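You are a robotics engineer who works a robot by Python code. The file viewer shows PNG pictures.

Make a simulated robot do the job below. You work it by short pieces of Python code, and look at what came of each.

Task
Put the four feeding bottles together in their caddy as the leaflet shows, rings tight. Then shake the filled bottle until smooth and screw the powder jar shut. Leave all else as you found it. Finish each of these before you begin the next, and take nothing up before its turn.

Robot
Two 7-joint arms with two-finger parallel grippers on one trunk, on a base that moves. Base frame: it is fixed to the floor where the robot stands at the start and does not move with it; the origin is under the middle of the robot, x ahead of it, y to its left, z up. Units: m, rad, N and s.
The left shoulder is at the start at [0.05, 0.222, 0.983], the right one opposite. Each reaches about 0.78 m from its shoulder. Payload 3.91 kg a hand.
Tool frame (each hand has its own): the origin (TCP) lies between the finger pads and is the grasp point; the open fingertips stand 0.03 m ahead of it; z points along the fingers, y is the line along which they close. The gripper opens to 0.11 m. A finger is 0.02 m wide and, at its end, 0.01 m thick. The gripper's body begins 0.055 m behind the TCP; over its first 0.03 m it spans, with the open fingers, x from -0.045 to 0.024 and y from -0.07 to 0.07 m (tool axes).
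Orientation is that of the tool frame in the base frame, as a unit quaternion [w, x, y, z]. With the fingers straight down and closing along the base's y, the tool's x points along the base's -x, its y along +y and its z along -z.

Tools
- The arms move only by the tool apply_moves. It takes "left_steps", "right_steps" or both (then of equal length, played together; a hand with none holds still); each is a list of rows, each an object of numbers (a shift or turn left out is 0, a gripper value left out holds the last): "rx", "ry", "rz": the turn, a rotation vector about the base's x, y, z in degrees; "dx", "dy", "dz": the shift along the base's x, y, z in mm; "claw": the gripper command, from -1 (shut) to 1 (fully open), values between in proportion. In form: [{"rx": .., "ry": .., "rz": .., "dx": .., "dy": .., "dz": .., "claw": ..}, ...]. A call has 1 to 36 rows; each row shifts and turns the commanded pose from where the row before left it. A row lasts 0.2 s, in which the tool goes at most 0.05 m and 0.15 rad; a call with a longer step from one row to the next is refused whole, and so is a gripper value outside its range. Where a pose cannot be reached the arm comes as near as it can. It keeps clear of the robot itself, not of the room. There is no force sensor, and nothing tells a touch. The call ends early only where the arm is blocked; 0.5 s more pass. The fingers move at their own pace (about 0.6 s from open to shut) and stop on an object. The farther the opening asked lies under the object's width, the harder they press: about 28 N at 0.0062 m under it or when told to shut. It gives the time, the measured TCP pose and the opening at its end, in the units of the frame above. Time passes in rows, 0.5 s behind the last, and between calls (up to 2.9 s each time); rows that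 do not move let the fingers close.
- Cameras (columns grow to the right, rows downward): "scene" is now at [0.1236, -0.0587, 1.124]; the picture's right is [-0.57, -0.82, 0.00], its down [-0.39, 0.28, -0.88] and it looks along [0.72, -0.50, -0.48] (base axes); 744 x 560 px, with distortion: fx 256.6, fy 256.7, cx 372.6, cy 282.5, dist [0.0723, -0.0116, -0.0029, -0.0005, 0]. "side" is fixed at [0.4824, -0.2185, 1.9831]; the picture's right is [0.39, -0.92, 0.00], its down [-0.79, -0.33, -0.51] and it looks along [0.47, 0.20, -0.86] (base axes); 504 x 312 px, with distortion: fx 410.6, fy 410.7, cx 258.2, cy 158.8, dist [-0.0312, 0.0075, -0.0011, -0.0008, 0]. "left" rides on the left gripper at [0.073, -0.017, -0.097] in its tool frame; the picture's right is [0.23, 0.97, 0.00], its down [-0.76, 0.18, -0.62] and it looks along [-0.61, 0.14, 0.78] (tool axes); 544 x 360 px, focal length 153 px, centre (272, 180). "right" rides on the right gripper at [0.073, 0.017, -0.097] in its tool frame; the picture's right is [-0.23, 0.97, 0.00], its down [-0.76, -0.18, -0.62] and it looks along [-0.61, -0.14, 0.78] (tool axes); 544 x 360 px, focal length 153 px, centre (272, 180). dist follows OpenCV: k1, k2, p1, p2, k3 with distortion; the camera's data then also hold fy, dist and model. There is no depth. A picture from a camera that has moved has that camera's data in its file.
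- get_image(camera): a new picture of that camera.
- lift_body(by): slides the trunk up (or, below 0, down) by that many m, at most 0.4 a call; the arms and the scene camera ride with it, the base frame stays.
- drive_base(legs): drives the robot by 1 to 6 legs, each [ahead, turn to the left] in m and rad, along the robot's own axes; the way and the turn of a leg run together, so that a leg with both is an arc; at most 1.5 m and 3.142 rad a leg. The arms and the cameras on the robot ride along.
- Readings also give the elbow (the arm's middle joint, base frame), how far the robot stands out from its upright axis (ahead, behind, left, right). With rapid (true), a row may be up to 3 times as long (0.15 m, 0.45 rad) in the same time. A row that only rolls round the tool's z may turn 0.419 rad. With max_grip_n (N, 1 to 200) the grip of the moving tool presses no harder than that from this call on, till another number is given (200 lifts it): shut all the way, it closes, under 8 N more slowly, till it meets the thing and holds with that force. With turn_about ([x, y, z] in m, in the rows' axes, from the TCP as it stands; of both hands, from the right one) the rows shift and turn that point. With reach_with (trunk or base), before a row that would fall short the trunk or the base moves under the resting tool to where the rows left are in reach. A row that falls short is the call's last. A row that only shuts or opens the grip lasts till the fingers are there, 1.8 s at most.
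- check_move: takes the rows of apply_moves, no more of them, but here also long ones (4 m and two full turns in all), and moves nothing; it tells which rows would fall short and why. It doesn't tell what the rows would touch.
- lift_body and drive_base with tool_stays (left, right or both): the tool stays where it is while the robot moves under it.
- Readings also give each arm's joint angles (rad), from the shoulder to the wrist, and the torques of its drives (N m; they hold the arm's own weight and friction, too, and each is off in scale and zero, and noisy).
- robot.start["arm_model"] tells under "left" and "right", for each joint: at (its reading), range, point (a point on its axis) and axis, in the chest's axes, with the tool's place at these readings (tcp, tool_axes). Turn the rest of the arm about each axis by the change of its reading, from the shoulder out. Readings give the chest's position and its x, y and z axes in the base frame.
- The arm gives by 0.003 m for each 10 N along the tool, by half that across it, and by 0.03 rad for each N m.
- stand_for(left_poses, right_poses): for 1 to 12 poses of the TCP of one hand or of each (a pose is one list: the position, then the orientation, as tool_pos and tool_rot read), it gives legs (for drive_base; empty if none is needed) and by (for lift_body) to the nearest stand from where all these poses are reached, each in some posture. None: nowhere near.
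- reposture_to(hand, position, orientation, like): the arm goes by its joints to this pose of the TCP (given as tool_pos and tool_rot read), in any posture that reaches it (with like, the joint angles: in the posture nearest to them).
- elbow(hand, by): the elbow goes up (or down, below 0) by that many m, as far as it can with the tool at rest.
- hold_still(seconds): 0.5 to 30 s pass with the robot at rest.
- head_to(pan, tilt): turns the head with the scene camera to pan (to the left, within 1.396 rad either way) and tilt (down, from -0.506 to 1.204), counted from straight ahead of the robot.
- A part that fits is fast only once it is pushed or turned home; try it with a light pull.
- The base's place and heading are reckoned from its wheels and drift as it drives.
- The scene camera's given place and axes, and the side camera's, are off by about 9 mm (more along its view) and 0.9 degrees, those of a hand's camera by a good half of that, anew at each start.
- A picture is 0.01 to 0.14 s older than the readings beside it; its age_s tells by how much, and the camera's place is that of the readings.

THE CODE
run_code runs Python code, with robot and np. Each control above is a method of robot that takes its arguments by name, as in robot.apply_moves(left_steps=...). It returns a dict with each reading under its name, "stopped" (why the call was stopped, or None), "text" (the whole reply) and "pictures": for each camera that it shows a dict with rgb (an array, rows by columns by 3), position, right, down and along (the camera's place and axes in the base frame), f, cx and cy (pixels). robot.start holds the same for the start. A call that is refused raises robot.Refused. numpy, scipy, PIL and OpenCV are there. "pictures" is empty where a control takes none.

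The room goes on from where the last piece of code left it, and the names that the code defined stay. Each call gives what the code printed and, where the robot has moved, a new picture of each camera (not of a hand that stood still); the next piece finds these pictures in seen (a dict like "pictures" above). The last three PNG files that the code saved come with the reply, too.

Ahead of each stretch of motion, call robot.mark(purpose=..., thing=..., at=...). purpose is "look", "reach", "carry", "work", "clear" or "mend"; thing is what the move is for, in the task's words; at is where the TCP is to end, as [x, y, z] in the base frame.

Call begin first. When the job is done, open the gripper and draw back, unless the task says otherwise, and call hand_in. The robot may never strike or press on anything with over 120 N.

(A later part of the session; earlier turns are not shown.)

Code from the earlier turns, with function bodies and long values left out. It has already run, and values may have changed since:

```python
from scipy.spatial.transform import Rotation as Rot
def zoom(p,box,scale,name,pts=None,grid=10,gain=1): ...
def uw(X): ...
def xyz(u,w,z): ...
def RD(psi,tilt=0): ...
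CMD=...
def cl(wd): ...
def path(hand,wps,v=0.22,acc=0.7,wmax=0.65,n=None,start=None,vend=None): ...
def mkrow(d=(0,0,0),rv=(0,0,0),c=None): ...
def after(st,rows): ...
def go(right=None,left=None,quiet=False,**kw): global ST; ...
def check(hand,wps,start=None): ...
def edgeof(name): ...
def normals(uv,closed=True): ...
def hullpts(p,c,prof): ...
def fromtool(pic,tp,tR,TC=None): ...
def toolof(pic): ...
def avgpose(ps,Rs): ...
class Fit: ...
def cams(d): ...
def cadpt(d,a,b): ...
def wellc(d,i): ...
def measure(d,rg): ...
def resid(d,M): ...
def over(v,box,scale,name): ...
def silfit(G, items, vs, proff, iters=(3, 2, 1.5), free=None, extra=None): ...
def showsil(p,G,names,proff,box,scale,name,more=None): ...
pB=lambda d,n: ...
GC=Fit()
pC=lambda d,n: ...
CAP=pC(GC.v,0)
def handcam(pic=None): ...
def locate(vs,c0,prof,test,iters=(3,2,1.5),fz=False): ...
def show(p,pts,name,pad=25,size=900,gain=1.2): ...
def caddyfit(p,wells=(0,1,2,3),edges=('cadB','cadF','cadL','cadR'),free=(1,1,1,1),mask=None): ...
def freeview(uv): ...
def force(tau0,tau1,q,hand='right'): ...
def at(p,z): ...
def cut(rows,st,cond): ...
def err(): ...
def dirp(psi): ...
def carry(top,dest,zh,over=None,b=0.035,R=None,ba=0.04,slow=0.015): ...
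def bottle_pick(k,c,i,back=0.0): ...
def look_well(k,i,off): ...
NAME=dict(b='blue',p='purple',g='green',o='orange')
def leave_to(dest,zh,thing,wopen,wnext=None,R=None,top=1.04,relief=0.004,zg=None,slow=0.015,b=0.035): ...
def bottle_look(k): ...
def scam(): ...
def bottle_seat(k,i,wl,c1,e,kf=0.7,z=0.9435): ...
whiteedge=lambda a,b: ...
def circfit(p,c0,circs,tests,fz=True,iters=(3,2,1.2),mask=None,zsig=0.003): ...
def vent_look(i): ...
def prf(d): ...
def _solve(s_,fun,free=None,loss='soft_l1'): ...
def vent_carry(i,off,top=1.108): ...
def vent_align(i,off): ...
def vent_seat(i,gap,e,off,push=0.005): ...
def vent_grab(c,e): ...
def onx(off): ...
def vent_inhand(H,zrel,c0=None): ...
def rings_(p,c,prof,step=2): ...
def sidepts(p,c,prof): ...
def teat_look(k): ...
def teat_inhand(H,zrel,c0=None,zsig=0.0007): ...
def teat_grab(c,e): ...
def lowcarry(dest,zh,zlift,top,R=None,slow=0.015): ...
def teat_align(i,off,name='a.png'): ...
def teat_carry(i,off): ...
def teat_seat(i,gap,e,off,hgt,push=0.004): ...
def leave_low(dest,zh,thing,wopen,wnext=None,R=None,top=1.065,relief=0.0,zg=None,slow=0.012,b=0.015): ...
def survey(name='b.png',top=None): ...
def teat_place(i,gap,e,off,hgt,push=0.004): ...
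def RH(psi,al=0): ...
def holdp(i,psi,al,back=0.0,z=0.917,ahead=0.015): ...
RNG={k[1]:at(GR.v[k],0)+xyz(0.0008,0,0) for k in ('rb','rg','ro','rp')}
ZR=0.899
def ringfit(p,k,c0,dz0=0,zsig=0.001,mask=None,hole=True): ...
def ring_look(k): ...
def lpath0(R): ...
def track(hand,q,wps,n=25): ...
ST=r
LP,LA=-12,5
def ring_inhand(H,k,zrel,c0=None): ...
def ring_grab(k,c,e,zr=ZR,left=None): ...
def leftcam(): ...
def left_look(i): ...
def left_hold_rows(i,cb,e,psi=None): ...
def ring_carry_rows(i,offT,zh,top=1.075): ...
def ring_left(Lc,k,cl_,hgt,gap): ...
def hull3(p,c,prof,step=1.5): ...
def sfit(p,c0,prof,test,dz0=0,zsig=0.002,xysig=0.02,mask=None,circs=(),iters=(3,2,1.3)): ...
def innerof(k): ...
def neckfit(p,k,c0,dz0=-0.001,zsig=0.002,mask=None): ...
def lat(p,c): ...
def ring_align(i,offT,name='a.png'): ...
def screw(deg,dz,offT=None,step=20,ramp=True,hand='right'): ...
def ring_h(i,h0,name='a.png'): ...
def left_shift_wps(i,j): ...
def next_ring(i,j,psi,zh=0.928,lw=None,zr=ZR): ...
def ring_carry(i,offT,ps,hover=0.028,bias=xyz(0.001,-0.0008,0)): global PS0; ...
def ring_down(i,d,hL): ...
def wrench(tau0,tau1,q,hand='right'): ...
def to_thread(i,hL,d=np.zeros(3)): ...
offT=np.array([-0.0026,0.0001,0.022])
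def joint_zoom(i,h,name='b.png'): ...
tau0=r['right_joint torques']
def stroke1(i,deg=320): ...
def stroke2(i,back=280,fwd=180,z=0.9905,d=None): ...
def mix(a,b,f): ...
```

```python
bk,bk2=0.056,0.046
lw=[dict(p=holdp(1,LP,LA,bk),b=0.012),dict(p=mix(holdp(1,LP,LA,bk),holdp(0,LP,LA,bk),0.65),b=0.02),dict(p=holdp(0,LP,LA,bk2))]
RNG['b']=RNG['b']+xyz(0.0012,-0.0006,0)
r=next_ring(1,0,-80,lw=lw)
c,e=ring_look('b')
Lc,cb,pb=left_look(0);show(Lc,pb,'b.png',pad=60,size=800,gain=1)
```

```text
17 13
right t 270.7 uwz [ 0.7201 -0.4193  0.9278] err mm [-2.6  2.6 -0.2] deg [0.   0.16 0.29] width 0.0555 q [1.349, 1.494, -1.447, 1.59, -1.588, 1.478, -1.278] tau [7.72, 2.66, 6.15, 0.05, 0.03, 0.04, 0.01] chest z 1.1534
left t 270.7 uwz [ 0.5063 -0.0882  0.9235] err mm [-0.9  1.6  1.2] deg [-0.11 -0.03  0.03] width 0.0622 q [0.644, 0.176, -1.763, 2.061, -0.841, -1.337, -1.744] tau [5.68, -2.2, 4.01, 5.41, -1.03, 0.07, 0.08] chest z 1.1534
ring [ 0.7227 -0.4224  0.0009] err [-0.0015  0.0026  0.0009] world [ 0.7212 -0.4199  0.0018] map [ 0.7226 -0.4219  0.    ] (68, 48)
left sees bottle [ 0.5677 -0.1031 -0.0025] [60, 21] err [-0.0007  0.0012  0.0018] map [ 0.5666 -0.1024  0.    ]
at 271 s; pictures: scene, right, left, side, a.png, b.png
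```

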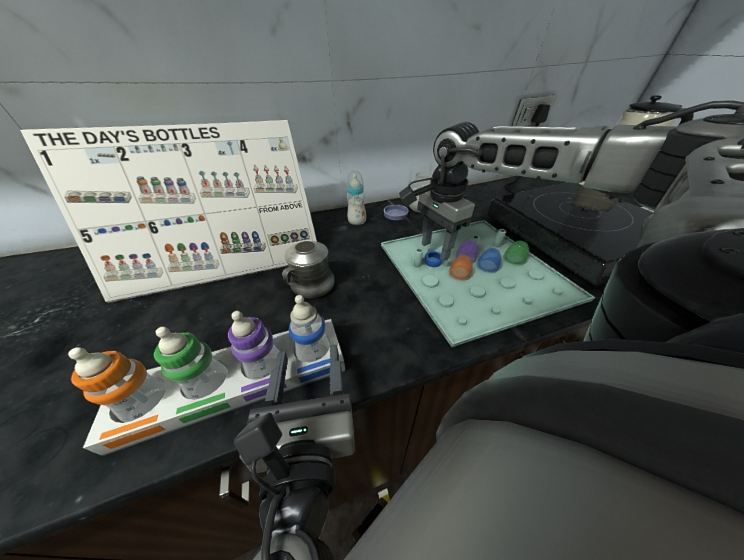

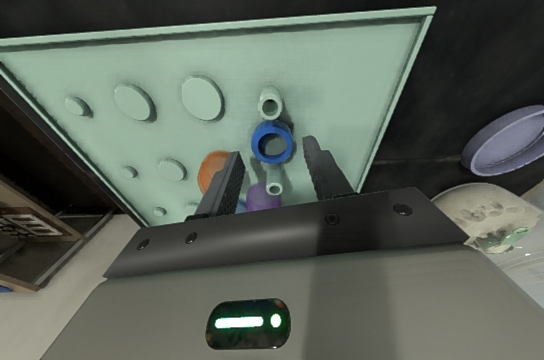

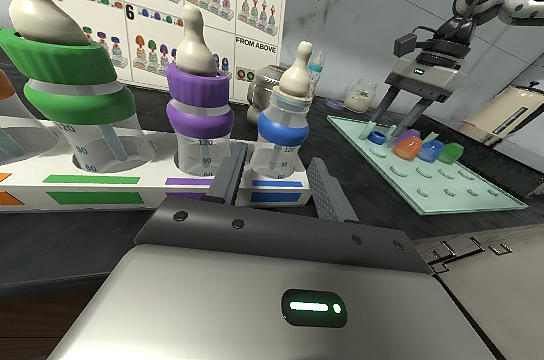

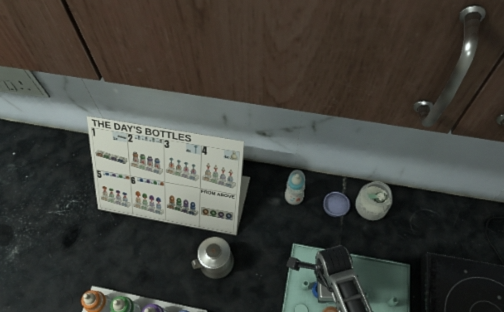

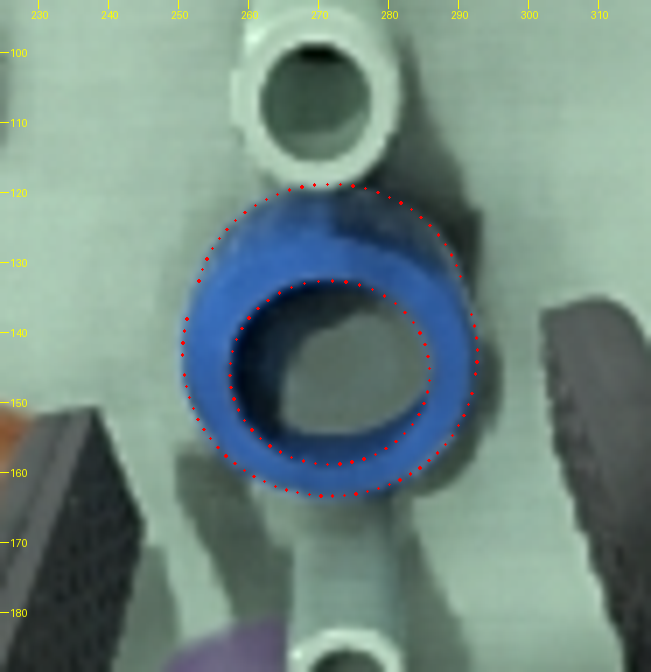

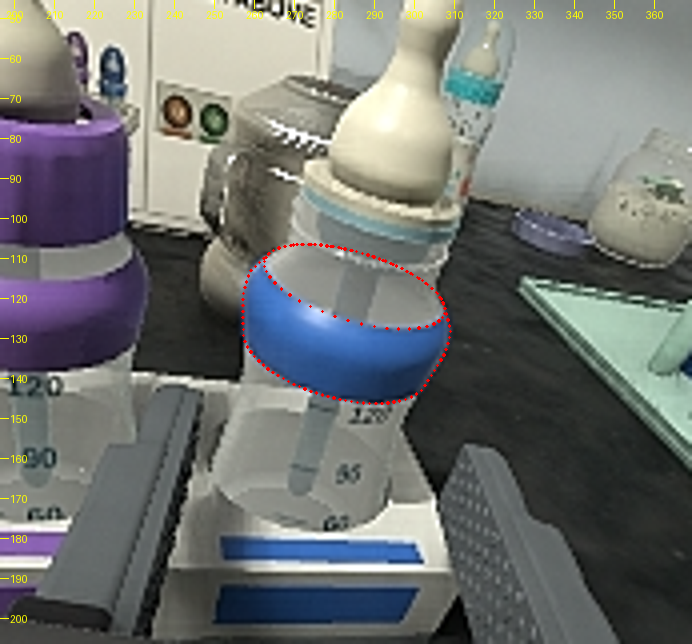

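```python
robot.mark(purpose='reach',thing='blue ring',at=at(c,ZR).tolist())
offT,wd=ring_grab('b',c,e*0.1,zr=0.8985,left=left_hold_rows(0,cb,Lc['err']))
print(offT,wd)
for ps in (85,80,75,70):
    w=ring_carry(0,offT,ps);t=track('right',np.array(ST['right_joint angles']),w);print(ps,t[-1])
```

```text
right t 273.6 uwz [ 0.7214 -0.4215  0.8991] err mm [-1.2  0.8  0. ] deg [-0.08  0.24  0.2 ] width 0.0423 q [1.293, 1.48, -1.477, 1.567, -1.595, 1.393, -1.285] tau [6.74, 3.43, 5.14, 0.11, 0.11, 0.01, -0.04] chest z 1.1534
left t 273.6 uwz [ 0.5522 -0.0991  0.9189] err mm [-0.5  0.3  0.8] deg [-0.18 -0.02  0.12] width 0.0468 q [0.688, 0.113, -1.696, 1.911, -0.773, -1.237, -1.703] tau [5.64, -2.23, 3.84, 3.87, -0.61, 0.09, 0.11] chest z 1.1534
in hand [ 0.      0.0015 -0.0151] (33, 48) err [-0.0011  0.0011  0.0007]
[0.0015 0.0003 0.0151] 0.0423
85 (array([ 1.49,  0.81, -1.27,  2.15, -1.49,  1.8 , -2.92]), np.float64(0.0), array([ 0.5868, -0.3816,  1.1321]))
80 (array([ 1.49,  0.82, -1.27,  2.15, -1.49,  1.8 , -2.83]), np.float64(0.0), array([ 0.5867, -0.3819,  1.133 ]))
75 (array([ 1.49,  0.82, -1.28,  2.15, -1.48,  1.8 , -2.74]), np.float64(0.0), array([ 0.5866, -0.3822,  1.134 ]))
70 (array([ 1.5 ,  0.82, -1.28,  2.15, -1.48,  1.79, -2.66]), np.float64(0.0), array([ 0.5865, -0.3825,  1.1349]))
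at 274 s; pictures: scene, right, left, side, a.png
```

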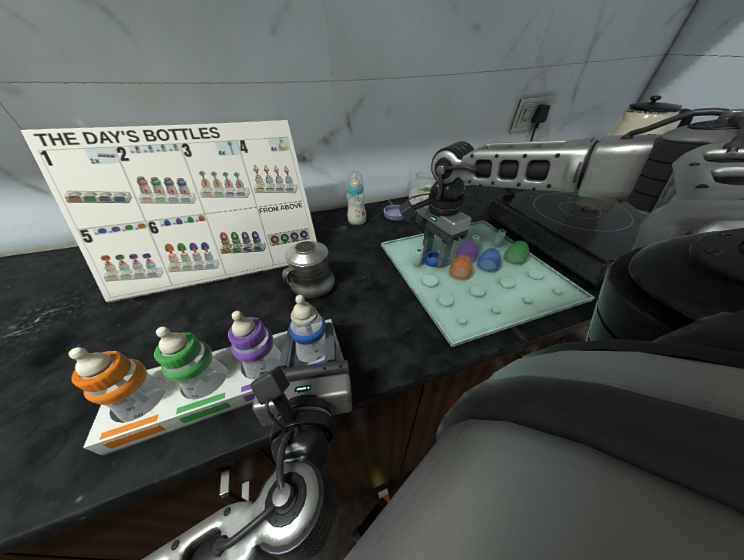

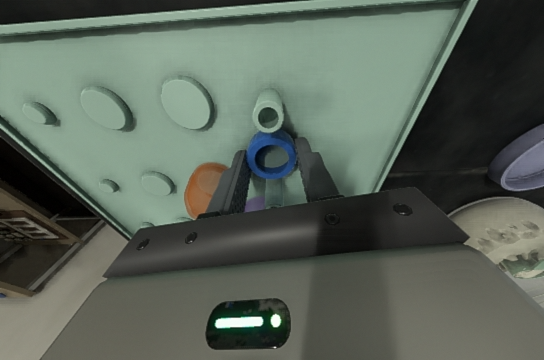

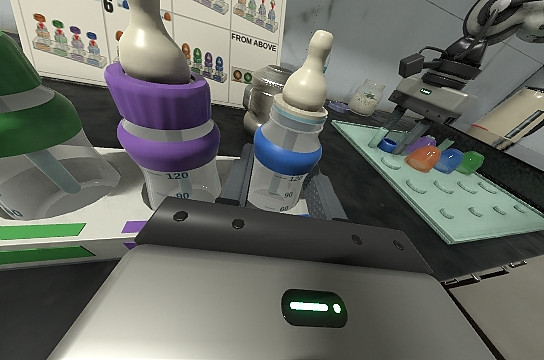

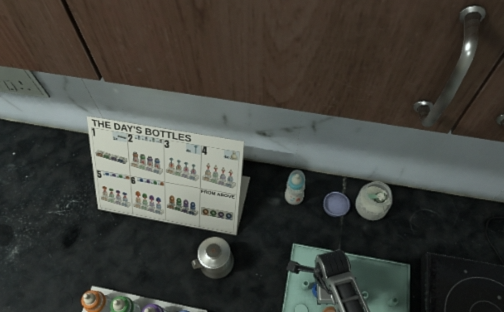

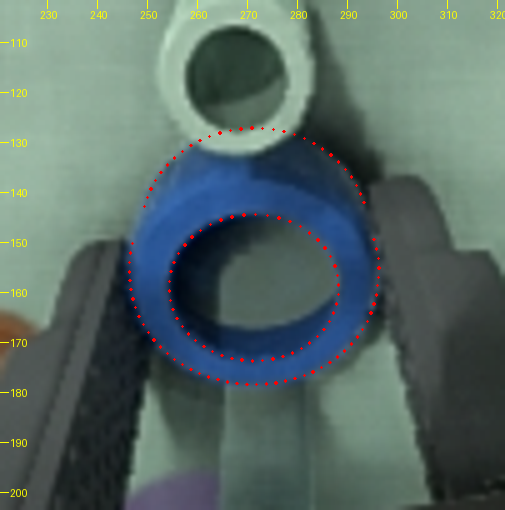

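```python
w=ring_carry(0,offT,75,hover=0.029,bias=xyz(0.001,-0.0006,0));w[0]['p']=at(w[0]['p'],0.985);w[1]['R']=RD(25)
robot.mark(purpose='carry',thing='blue ring',at=(w[-1]['p']-[0,0,0.016]).tolist())
r=go(path('right',w));tau0=r['right_joint torques']
gap,e,hL=ring_align(0,offT);joint_zoom(0,hL)
```

```text
right t 279.6 uwz [ 0.5659 -0.1007  1.01  ] err mm [-2.4  0.9 -1.6] deg [ 0.   -0.    0.27] width 0.0423 q [1.557, 0.826, -1.379, 2.155, -1.478, 1.728, -2.744] tau [11.11, 0.64, 5.39, -0.77, 0.04, 0.06, -0.04] chest z 1.153
right [0.     0.0003] 0.0294 [53, 20] left [ 0.0015 -0.002 ] 0.028 [89] err [-0.0016  0.0014 -0.0008] GAP [-0.0006 -0.001 ]
at 280 s; pictures: scene, right, side, a.png, b.png
```

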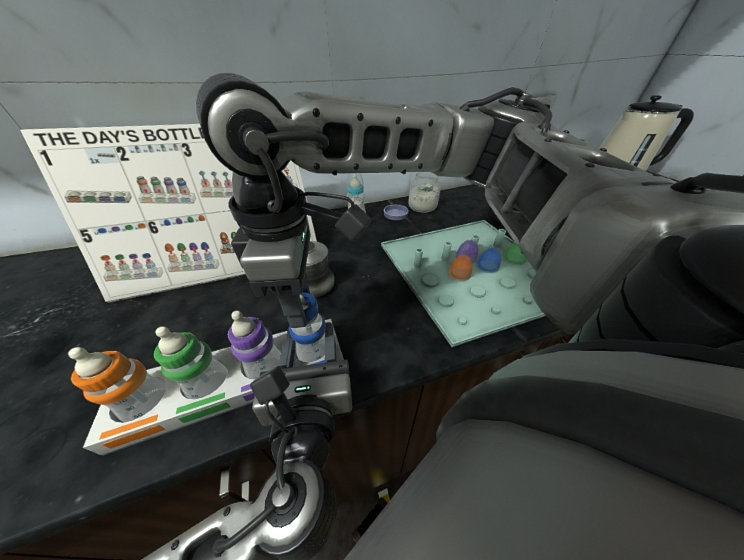

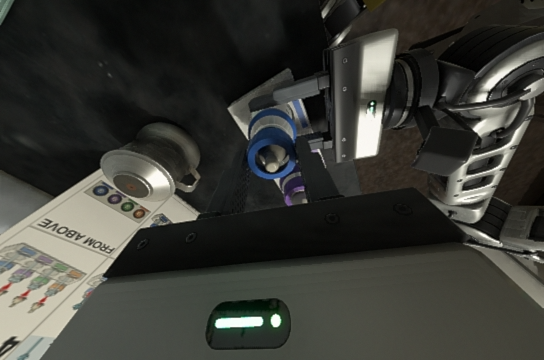

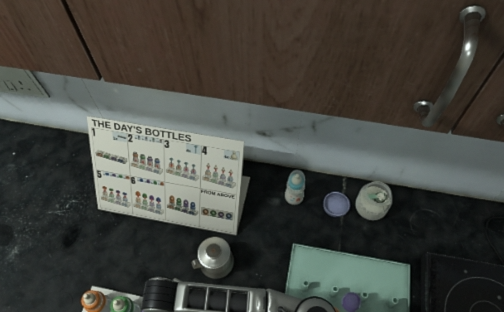

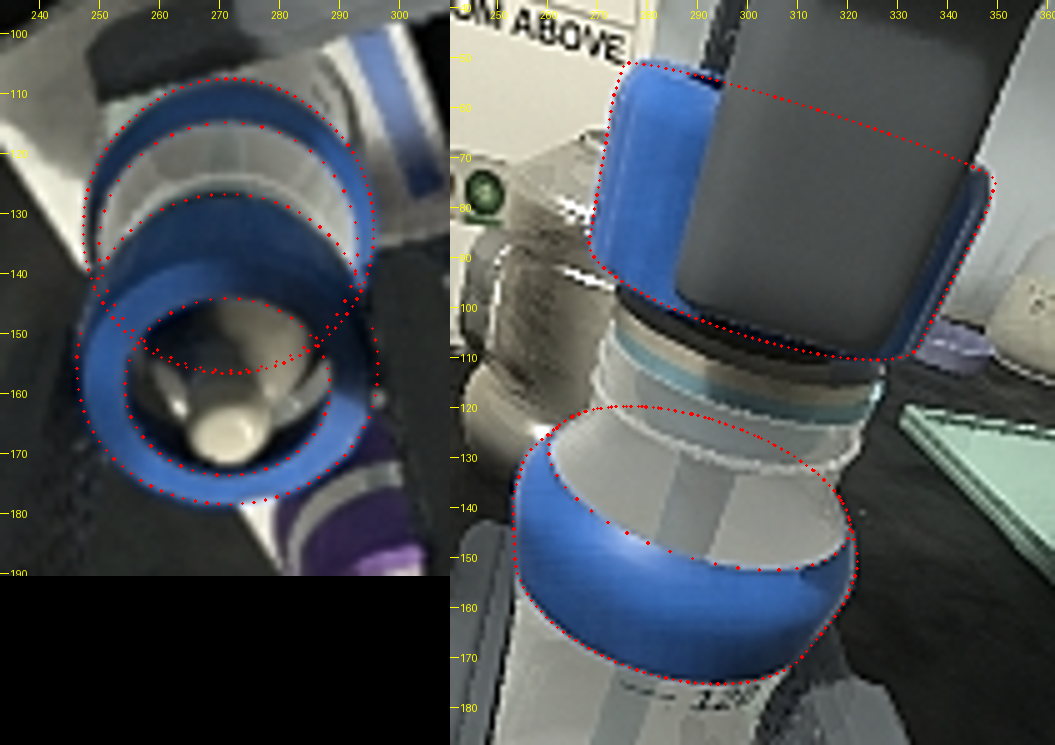

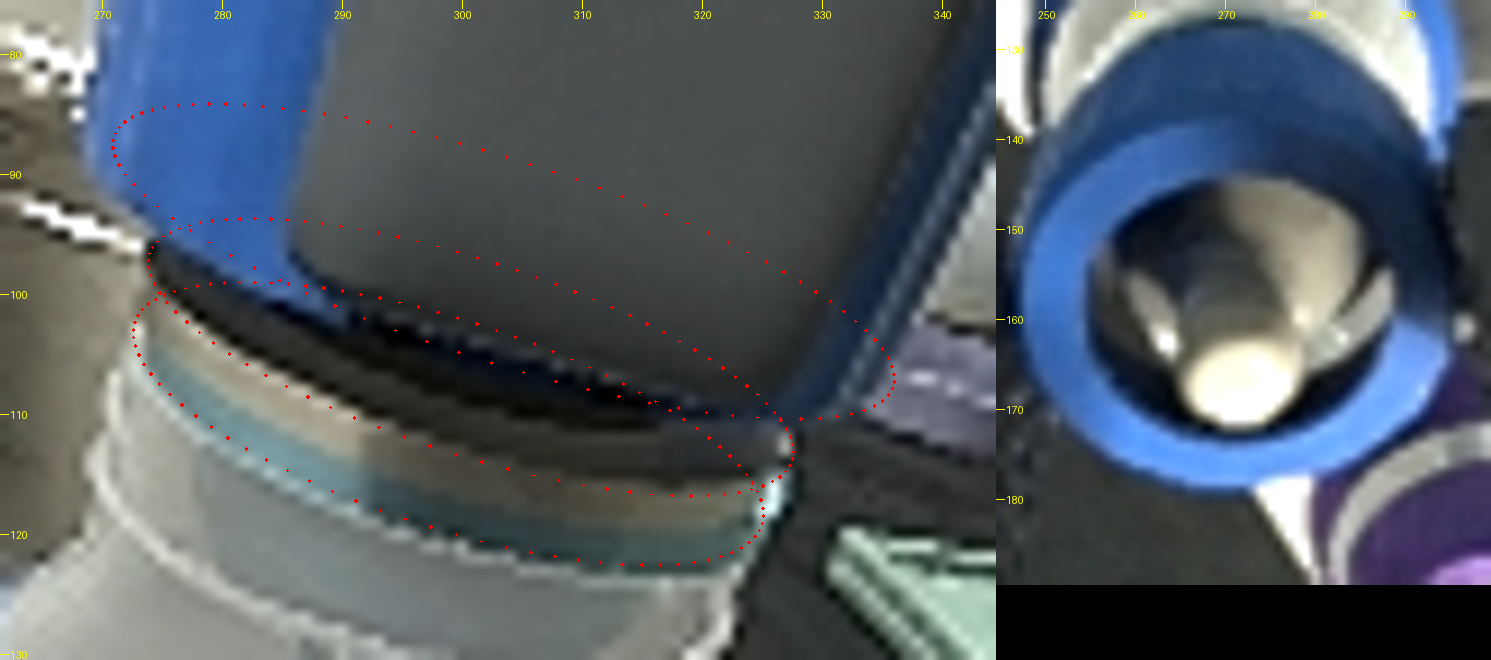

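```python
r=go([mkrow(xyz(-0.0007,-0.0012,-0.0005)),mkrow((0,0,-0.0012))]);tau0=r['right_joint torques']
gap,e,hL=ring_align(0,offT);joint_zoom(0,hL)
```

```text
right t 280.2 uwz [ 0.5636 -0.1011  1.0087] err mm [-4.   1.8 -1.2] deg [ 0.   -0.    0.19] width 0.0423 q [1.555, 0.829, -1.379, 2.162, -1.478, 1.726, -2.738] tau [10.5, 1.09, 5.28, -0.35, 0.01, -0.01, 0.0] chest z 1.153
right [0.0016 0.0012] 0.0285 [51, 19] left [ 0.0031 -0.0011] 0.0271 [97] err [-0.0027  0.002  -0.0003] GAP [ 0.0009 -0.0001]
at 280 s; pictures: scene, side, a.png, b.png
```

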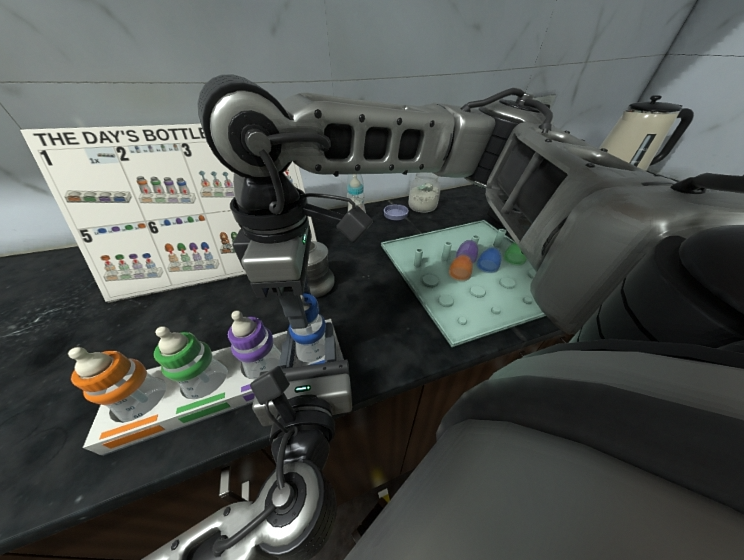

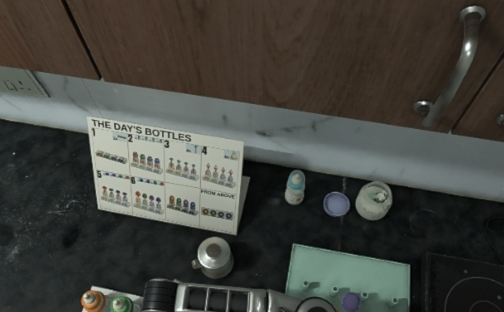

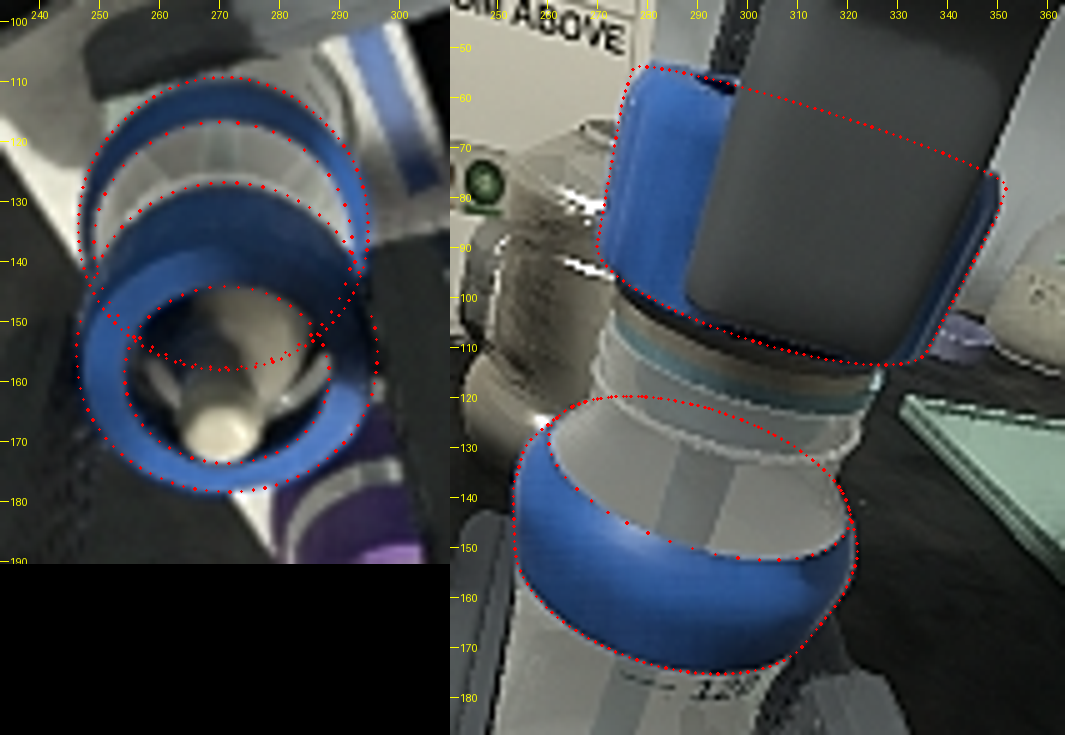

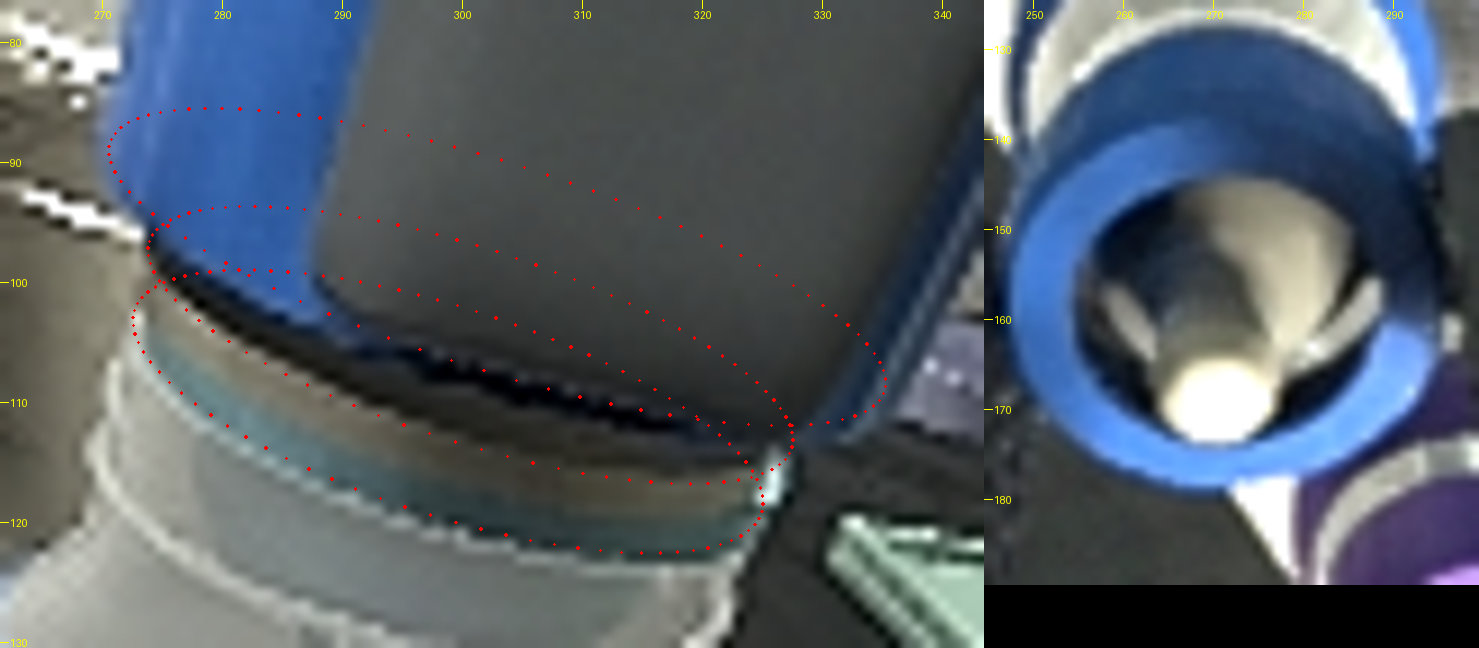

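```python
r=go([mkrow(xyz(0.0007,-0.0003,-0.0006)),mkrow((0,0,-0.002)),mkrow((0,0,-0.0022)),mkrow((0,0,-0.0022))])
F=force(tau0,r['right_joint torques'],r['right_joint angles']);print('F',F)
gap,e,hL=ring_align(0,offT)
if F[2]>-3.5 and hL<0.0208 and np.linalg.norm(gap)<0.0009:
    r=go([mkrow((0,0,-0.0018)),mkrow((0,0,-0.0018))])
    F=force(tau0,r['right_joint torques'],r['right_joint angles']);print('F',F)
    gap,e,hL=ring_align(0,offT)
    if F[2]>-3.5 and hL<0.018:
        F,gap,e,hL=to_thread(0,hL)
        print(ST['right joints allow a turn about the tool\'s z of'])
```

```text
right t 281.3 uwz [ 0.5654 -0.1012  1.0035] err mm [-2.9  1.9  0.6] deg [-0.06  0.1   0.19] width 0.0423 q [1.541, 0.834, -1.386, 2.164, -1.496, 1.717, -2.745] tau [10.51, 0.11, 5.26, -0.65, 0.02, 0.05, 0.0] chest z 1.153
F [0.7558 4.3161 0.5942]
right [0.0001 0.0023] 0.0225 [51, 19] left [ 0.0018 -0.    ] 0.0217 [66] err [-0.002   0.0018  0.0008] GAP [-0.0005  0.0011]
at 281 s; pictures: scene, right, side, a.png
```

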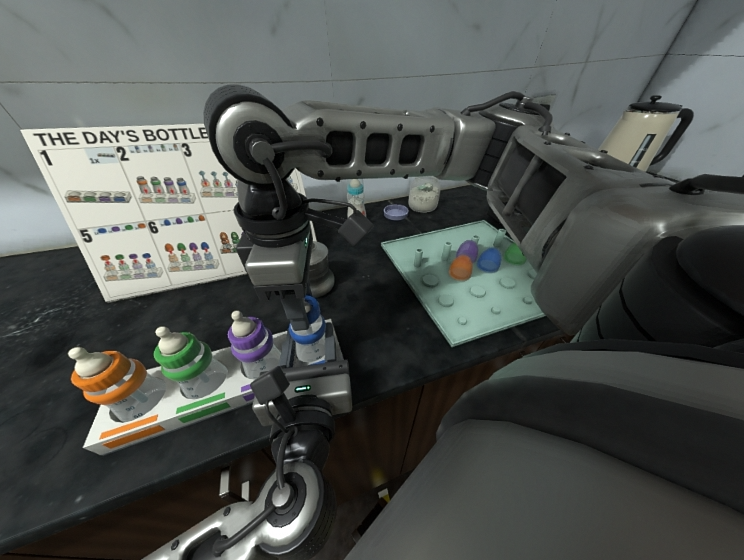

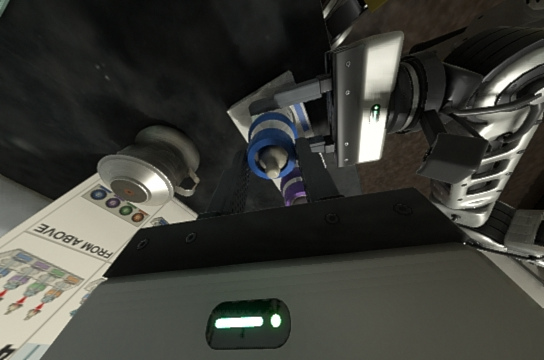

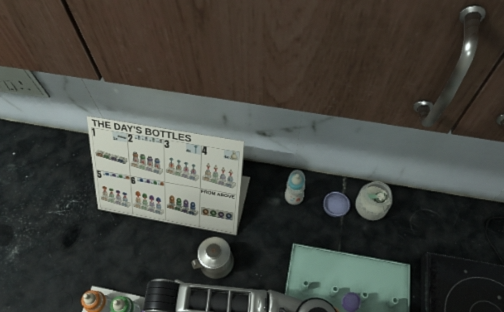

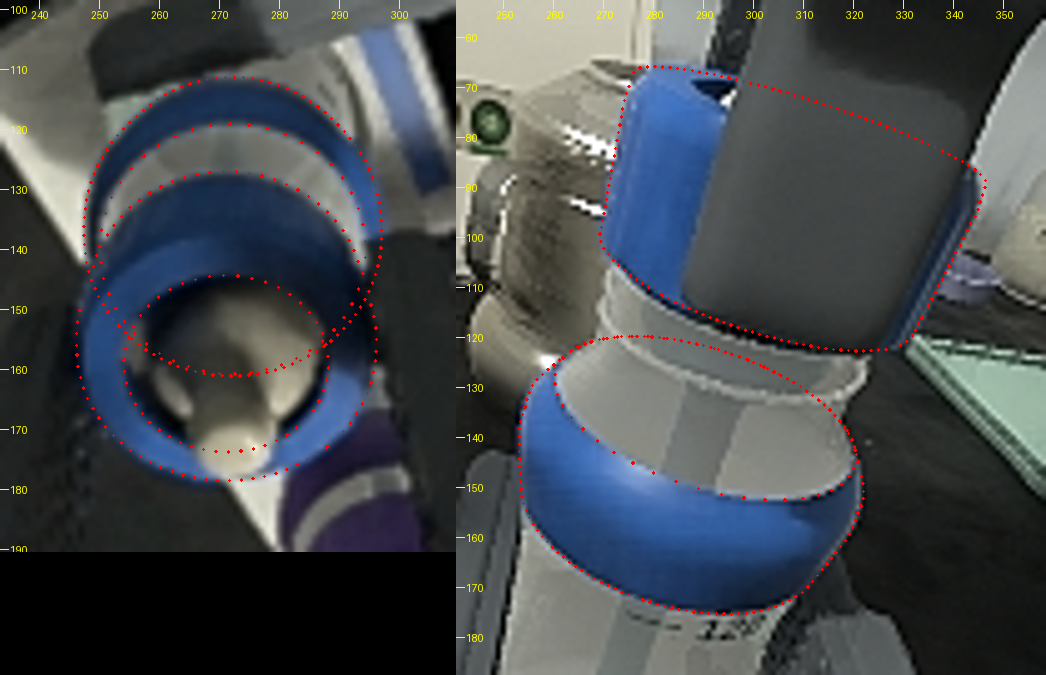

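```python
r=go([mkrow(xyz(-0.0003,0.0008,0)),mkrow((0,0,-0.002)),mkrow((0,0,-0.0022))])
F=force(tau0,r['right_joint torques'],r['right_joint angles']);print('F',F)
gap,e,hL=ring_align(0,offT)
if F[2]>-3.5 and hL<0.0185:
    F,gap,e,hL=to_thread(0,hL)
    print(ST['right joints allow a turn about the tool\'s z of'])
```

```text
right t 282.4 uwz [ 0.5646 -0.102   0.999 ] err mm [-3.3  0.3  0.3] deg [-0.06  0.1   0.19] width 0.0423 q [1.531, 0.833, -1.393, 2.168, -1.51, 1.71, -2.742] tau [10.68, 0.23, 5.46, -0.47, 0.08, 0.0, -0.02] chest z 1.153
F [0.1733 3.3863 1.1405]
right [0.0011 0.0015] 0.018 [53, 19] left [ 0.0035 -0.0011] 0.017 [60] err [-0.0024  0.0008  0.0004] GAP [0.0005 0.0003]
right t 283.3 uwz [ 0.5655 -0.1018  0.995 ] err mm [-2.5  0.5  2.1] deg [ 0.02 -0.26  0.19] width 0.0423 q [1.522, 0.833, -1.4, 2.169, -1.524, 1.703, -2.742] tau [9.11, 0.9, 4.3, -0.41, 0.2, -0.17, -0.09] chest z 1.1531
F [ 0.5108  0.7175 -3.9177]
right [0.0007 0.0015] 0.0146 [52, 18] left [ 0.0015 -0.0008] 0.0131 [38] err [-0.0022  0.0012  0.0022] GAP [-0.0001  0.    ]
[5.76, -0.175]
at 283 s; pictures: scene, right, side, a.png
```

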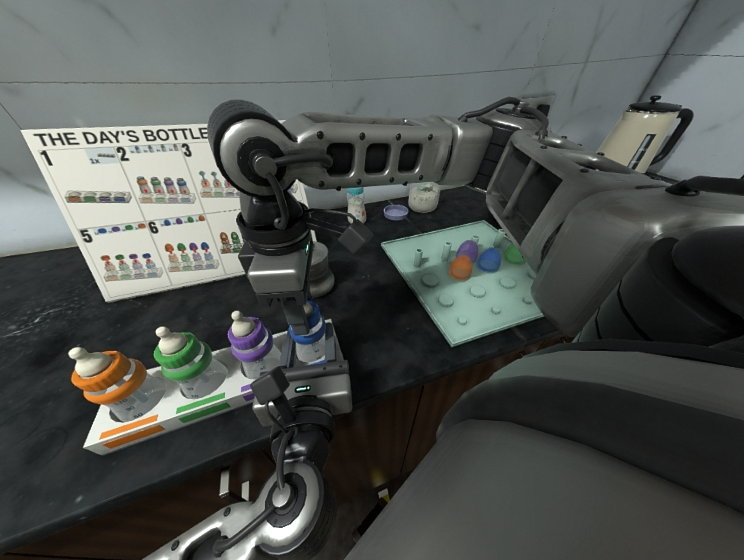

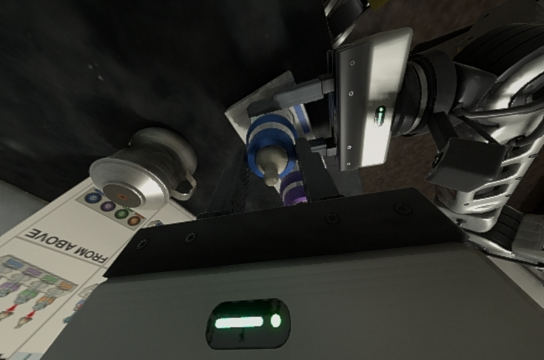

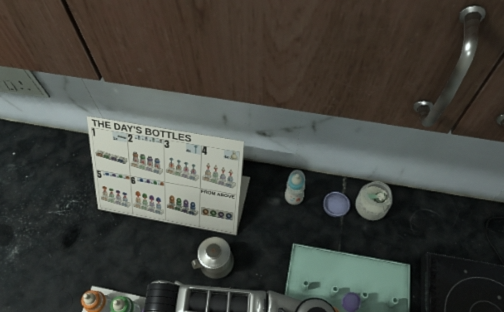

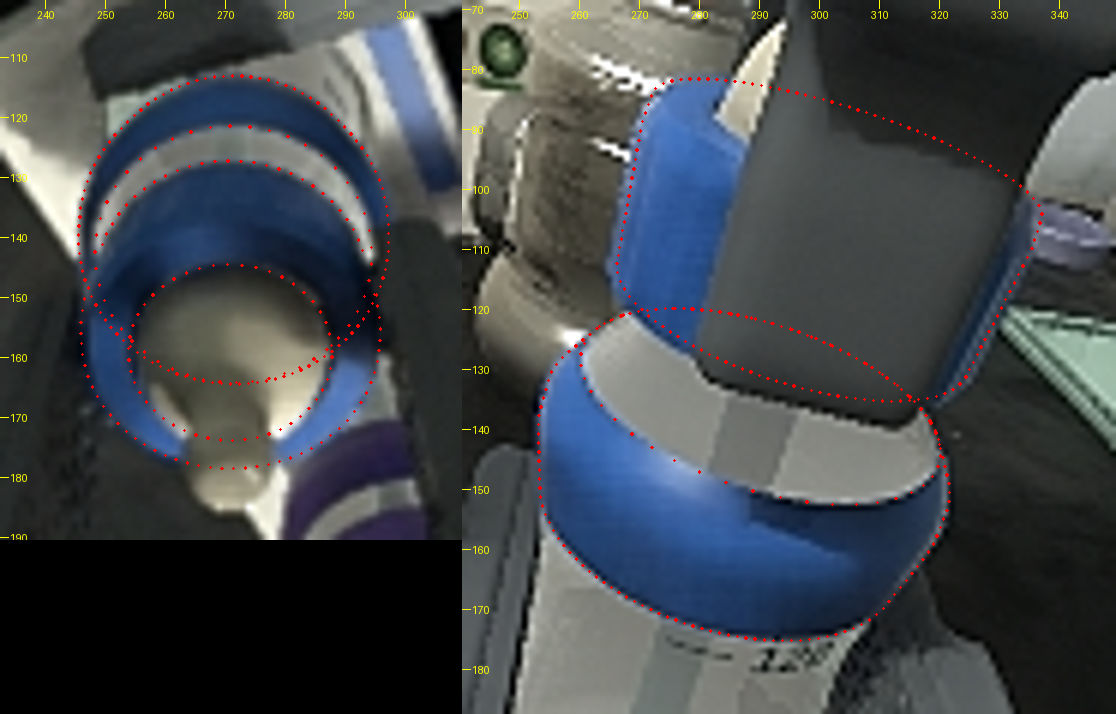

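```python
offT[0]=0.0011
h=stroke1(0)
if h<0.0098: h=stroke2(0,back=290)
```

```text
right t 286.9 uwz [ 0.5637 -0.1012  0.9917] err mm [-3.1  1.   2. ] deg [ 0.13 -0.39  0.1 ] width 0.0423 q [1.555, 0.841, -1.456, 2.178, -1.524, 1.66, 2.848] tau [8.36, 0.42, 3.46, 0.08, 0.35, -0.45, 0.01] chest z 1.1555
F [-1.5156  1.6968 -6.8202] left [5.34, -2.72, 3.83, 3.59, -0.24, 0.19, 0.12] 0.0464
ring top over lip 0.0088 gap [ 0.0003 -0.0005  0.    ] [54]
right t 294.0 uwz [ 0.565  -0.1035  0.9887] err mm [-2.2  0.4 -0. ] deg [ 0.03 -0.11  2.1 ] width 0.0417 q [1.524, 0.845, -1.428, 2.178, -1.536, 1.677, 0.887] tau [10.47, 1.88, 5.36, -0.62, -0.01, -0.03, 1.04] chest z 1.1559
F [-2.6396 -0.796   0.0402] left [5.93, -2.6, 5.26, 3.99, -1.02, -1.12, 0.33] 0.0467
ring top over lip 0.0073 gap [0.0003 0.0005 0.    ] [39]
at 294 s; pictures: scene, right, side, b.png
```

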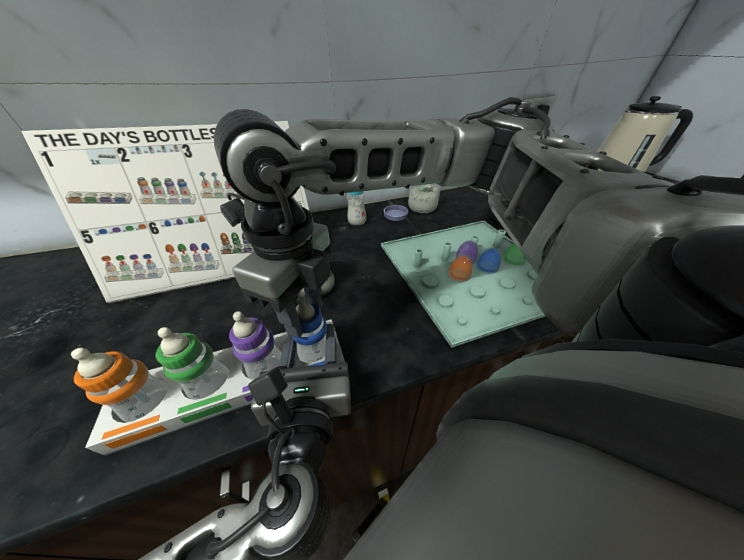

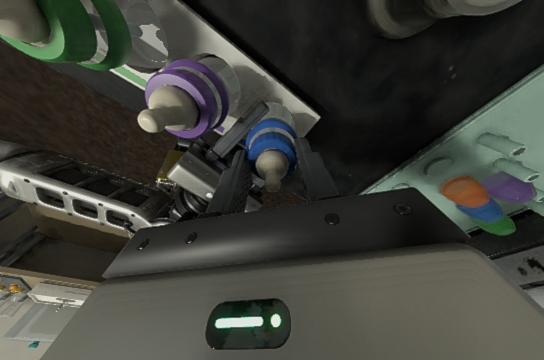

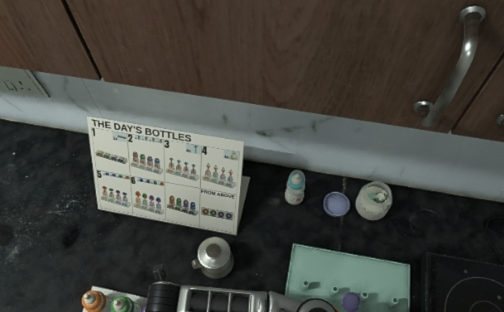

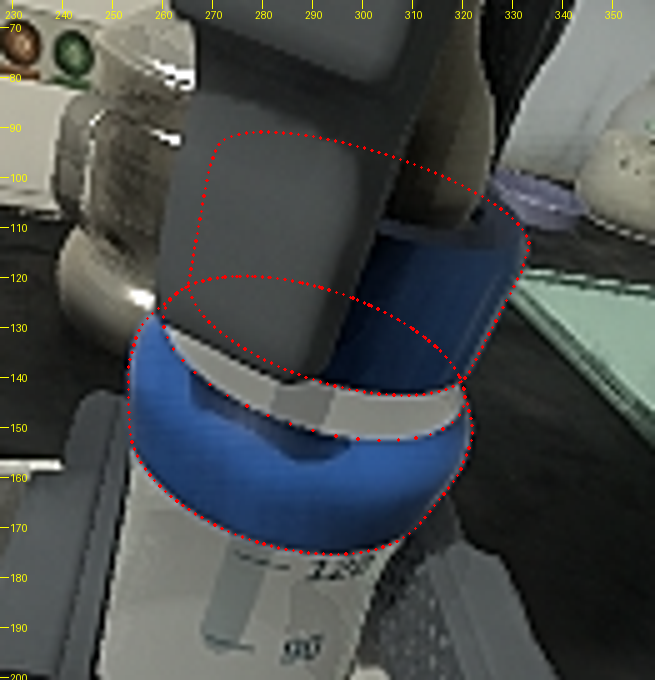

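```python
print(CAP,{k:GC.v[k] for k in ('cb','cg','co','cp')})
CPS={'b':xyz(0.6604,-0.5312,0),'g':xyz(0.6606,-0.608,0),'o':xyz(0.6603,-0.4549,0),'p':xyz(0.7061,-0.504,0)}
print(check('right',[dict(p=at(CMD['right'][0],1.065)),dict(p=at(CPS['b'],0.97),R=RD(-112)),dict(p=at(CPS['b'],0.899))]))
p=robot.get_image(camera='scene')['pictures']['scene']
zoom(p,(100,200,330,290),6,'a.png',grid=0)
```

```text
[[0.0237 0.8658]
 [0.024  0.8765]
 [0.0224 0.8873]
 [0.02   0.8971]
 [0.0153 0.9046]
 [0.0113 0.91  ]
 [0.0005 0.9132]] {'cb': array([ 0.7527, -0.3882]), 'cg': array([ 0.7683, -0.4634]), 'co': array([ 0.7373, -0.3134]), 'cp': array([ 0.792 , -0.3523])}
every row is in reach
at 294 s; pictures: scene, side, a.png
```

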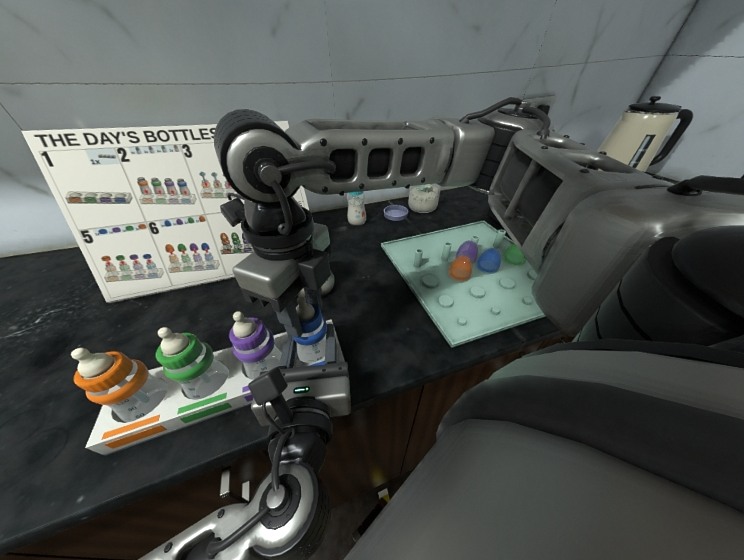

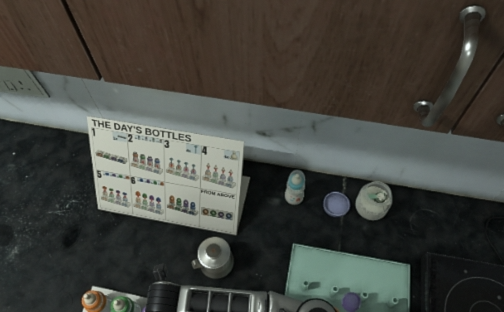

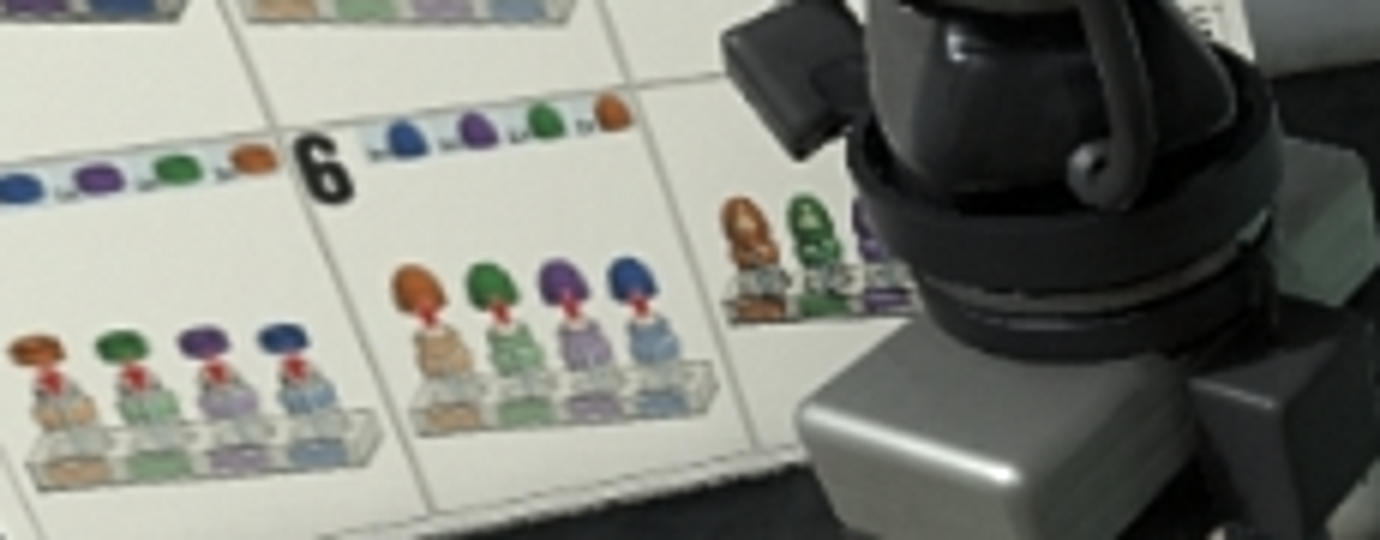

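```python
def to_cap(k,psi,wopen=0.056,relief=0.0,top=1.065,zh=0.93,left=None):
    dest=CPS[k]+xyz(0.0012,-0.0008,0)
    rows=[mkrow((0,0,relief),c=cl(wopen)),mkrow()];st=after(CMD['right'],rows)
    w=[dict(p=at(st[0],top),b=0.015),dict(p=xyz(0.59,-0.22,top),b=0.08),dict(p=at(dest,zh+0.05),b=0.025,R=RD(psi),c=cl(0.062)),dict(p=at(dest,zh+0.012),b=0),dict(p=at(dest,zh),v=0.05)]
    w[1]['R']=Rot.concatenate([st[1],RD(psi)]).mean()
    robot.mark(purpose='reach',thing=NAME[k]+' cap',at=at(dest,0.899).tolist())
    return go(rows+path('right',w,start=st),left)
def cap_look(k):
    H=handcam();e=err()
    c,pts,n=sfit(H,CPS[k]-e,CAP,edgeof(k),0.001-e[2],zsig=0.001,mask=lambda uv:uv[:,1]<195,iters=(3.5,2,1.3))
    print('cap',uw(c),'err',uw(e),'world',uw(c+e),'map',uw(CPS[k]),n)
    show(H,pts,'a.png',pad=25,size=700);return c,e
r=to_cap('b',-112)
c,e=cap_look('b')
```

```text
right t 298.2 uwz [ 0.6589 -0.5322  0.9329] err mm [-2.7 -0.2  2.9] deg [-0.31  0.09  0.04] width 0.0613 q [1.358, 1.798, -1.501, 1.606, -1.531, 1.435, -1.005] tau [3.64, 3.6, 6.21, -0.06, 0.04, -0.04, 0.02] chest z 1.1497
cap [ 0.6623 -0.5307 -0.0011] err [-0.0023 -0.      0.0025] world [ 0.66   -0.5307  0.0014] map [ 0.6604 -0.5312  0.    ] [78]
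at 298 s; pictures: scene, right, side, a.png
```

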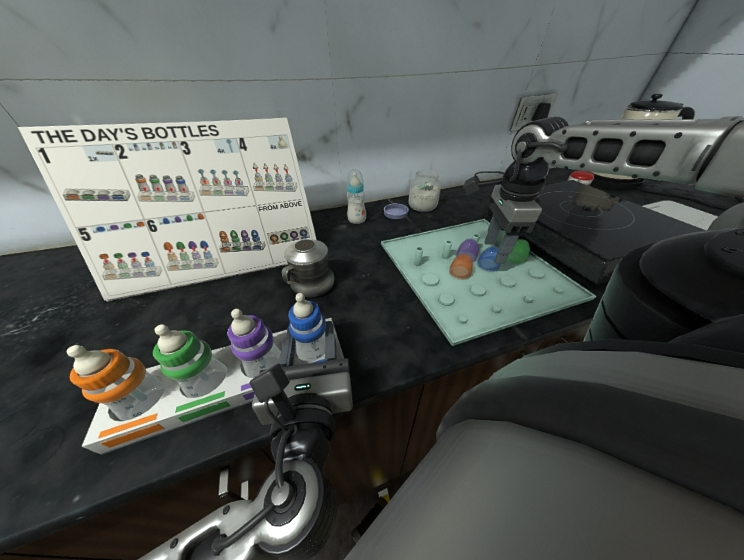

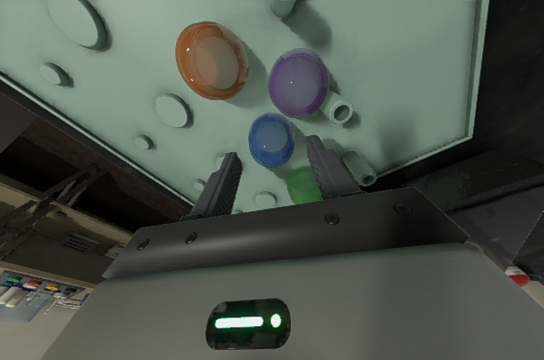

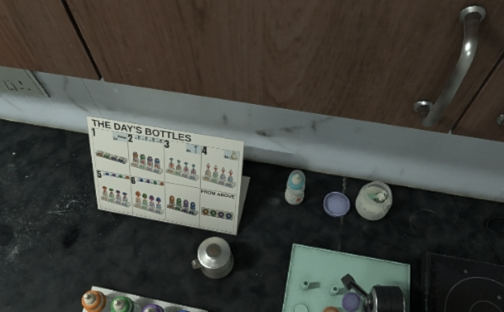

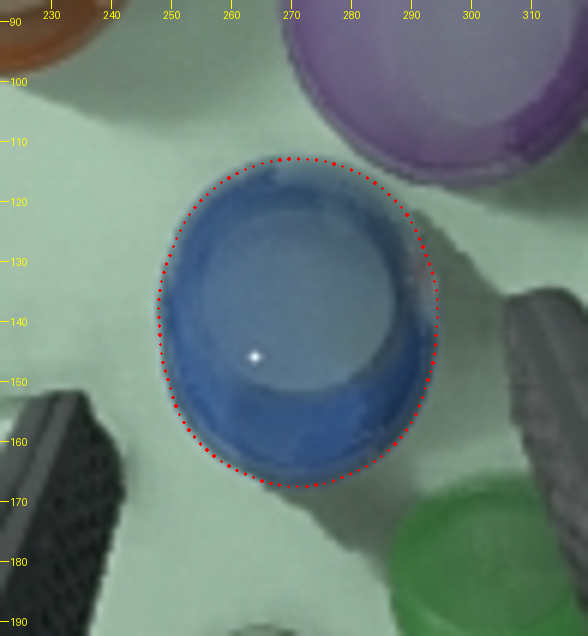

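```python
def cap_grab(k,c,e,zr=0.8995,left=None):
    pg=at(c+0.15*e,zr+0.6*c[2])
    robot.mark(purpose='reach',thing=NAME[k]+' cap',at=pg.tolist())
    r=go(path('right',[dict(p=at(pg,0.921),b=0.003),dict(p=pg)],v=0.055)+[mkrow(c=-1),mkrow()],left)
    H=handcam();e=err();tp=CMD['right'][0]
    c1,pts,n=sfit(H,tp,CAP,edgeof(k),0.001-e[2],zsig=0.0007,mask=lambda uv:(np.abs(uv[:,0]-271.5)<22)|(uv[:,1]<136))
    off=np.r_[c1[:2]-tp[:2],CAP[0,1]+c1[2]-tp[2]];print('in hand (rim centre)',uw(off),n,'err',uw(e))
    show(H,pts,'a.png',pad=25,size=600)
    return CMD['right'][1].inv().apply(off),r['right_width']
offC,wd=cap_grab('b',c,e);print(offC,wd)
```

```text
right t 300.1 uwz [ 0.6598 -0.5285  0.8997] err mm [-2.1  2.2  0.9] deg [-0.21  0.15  0.21] width 0.0474 q [1.311, 1.773, -1.564, 1.595, -1.525, 1.323, -0.998] tau [3.63, 3.73, 5.99, -0.65, 0.05, -0.04, 0.01] chest z 1.1497
in hand (rim centre) [-0.0004 -0.001  -0.0327] [48] err [-0.0015  0.0022  0.0012]
[-0.0011  0.      0.0327] 0.0474
at 300 s; pictures: scene, right, side, a.png
```

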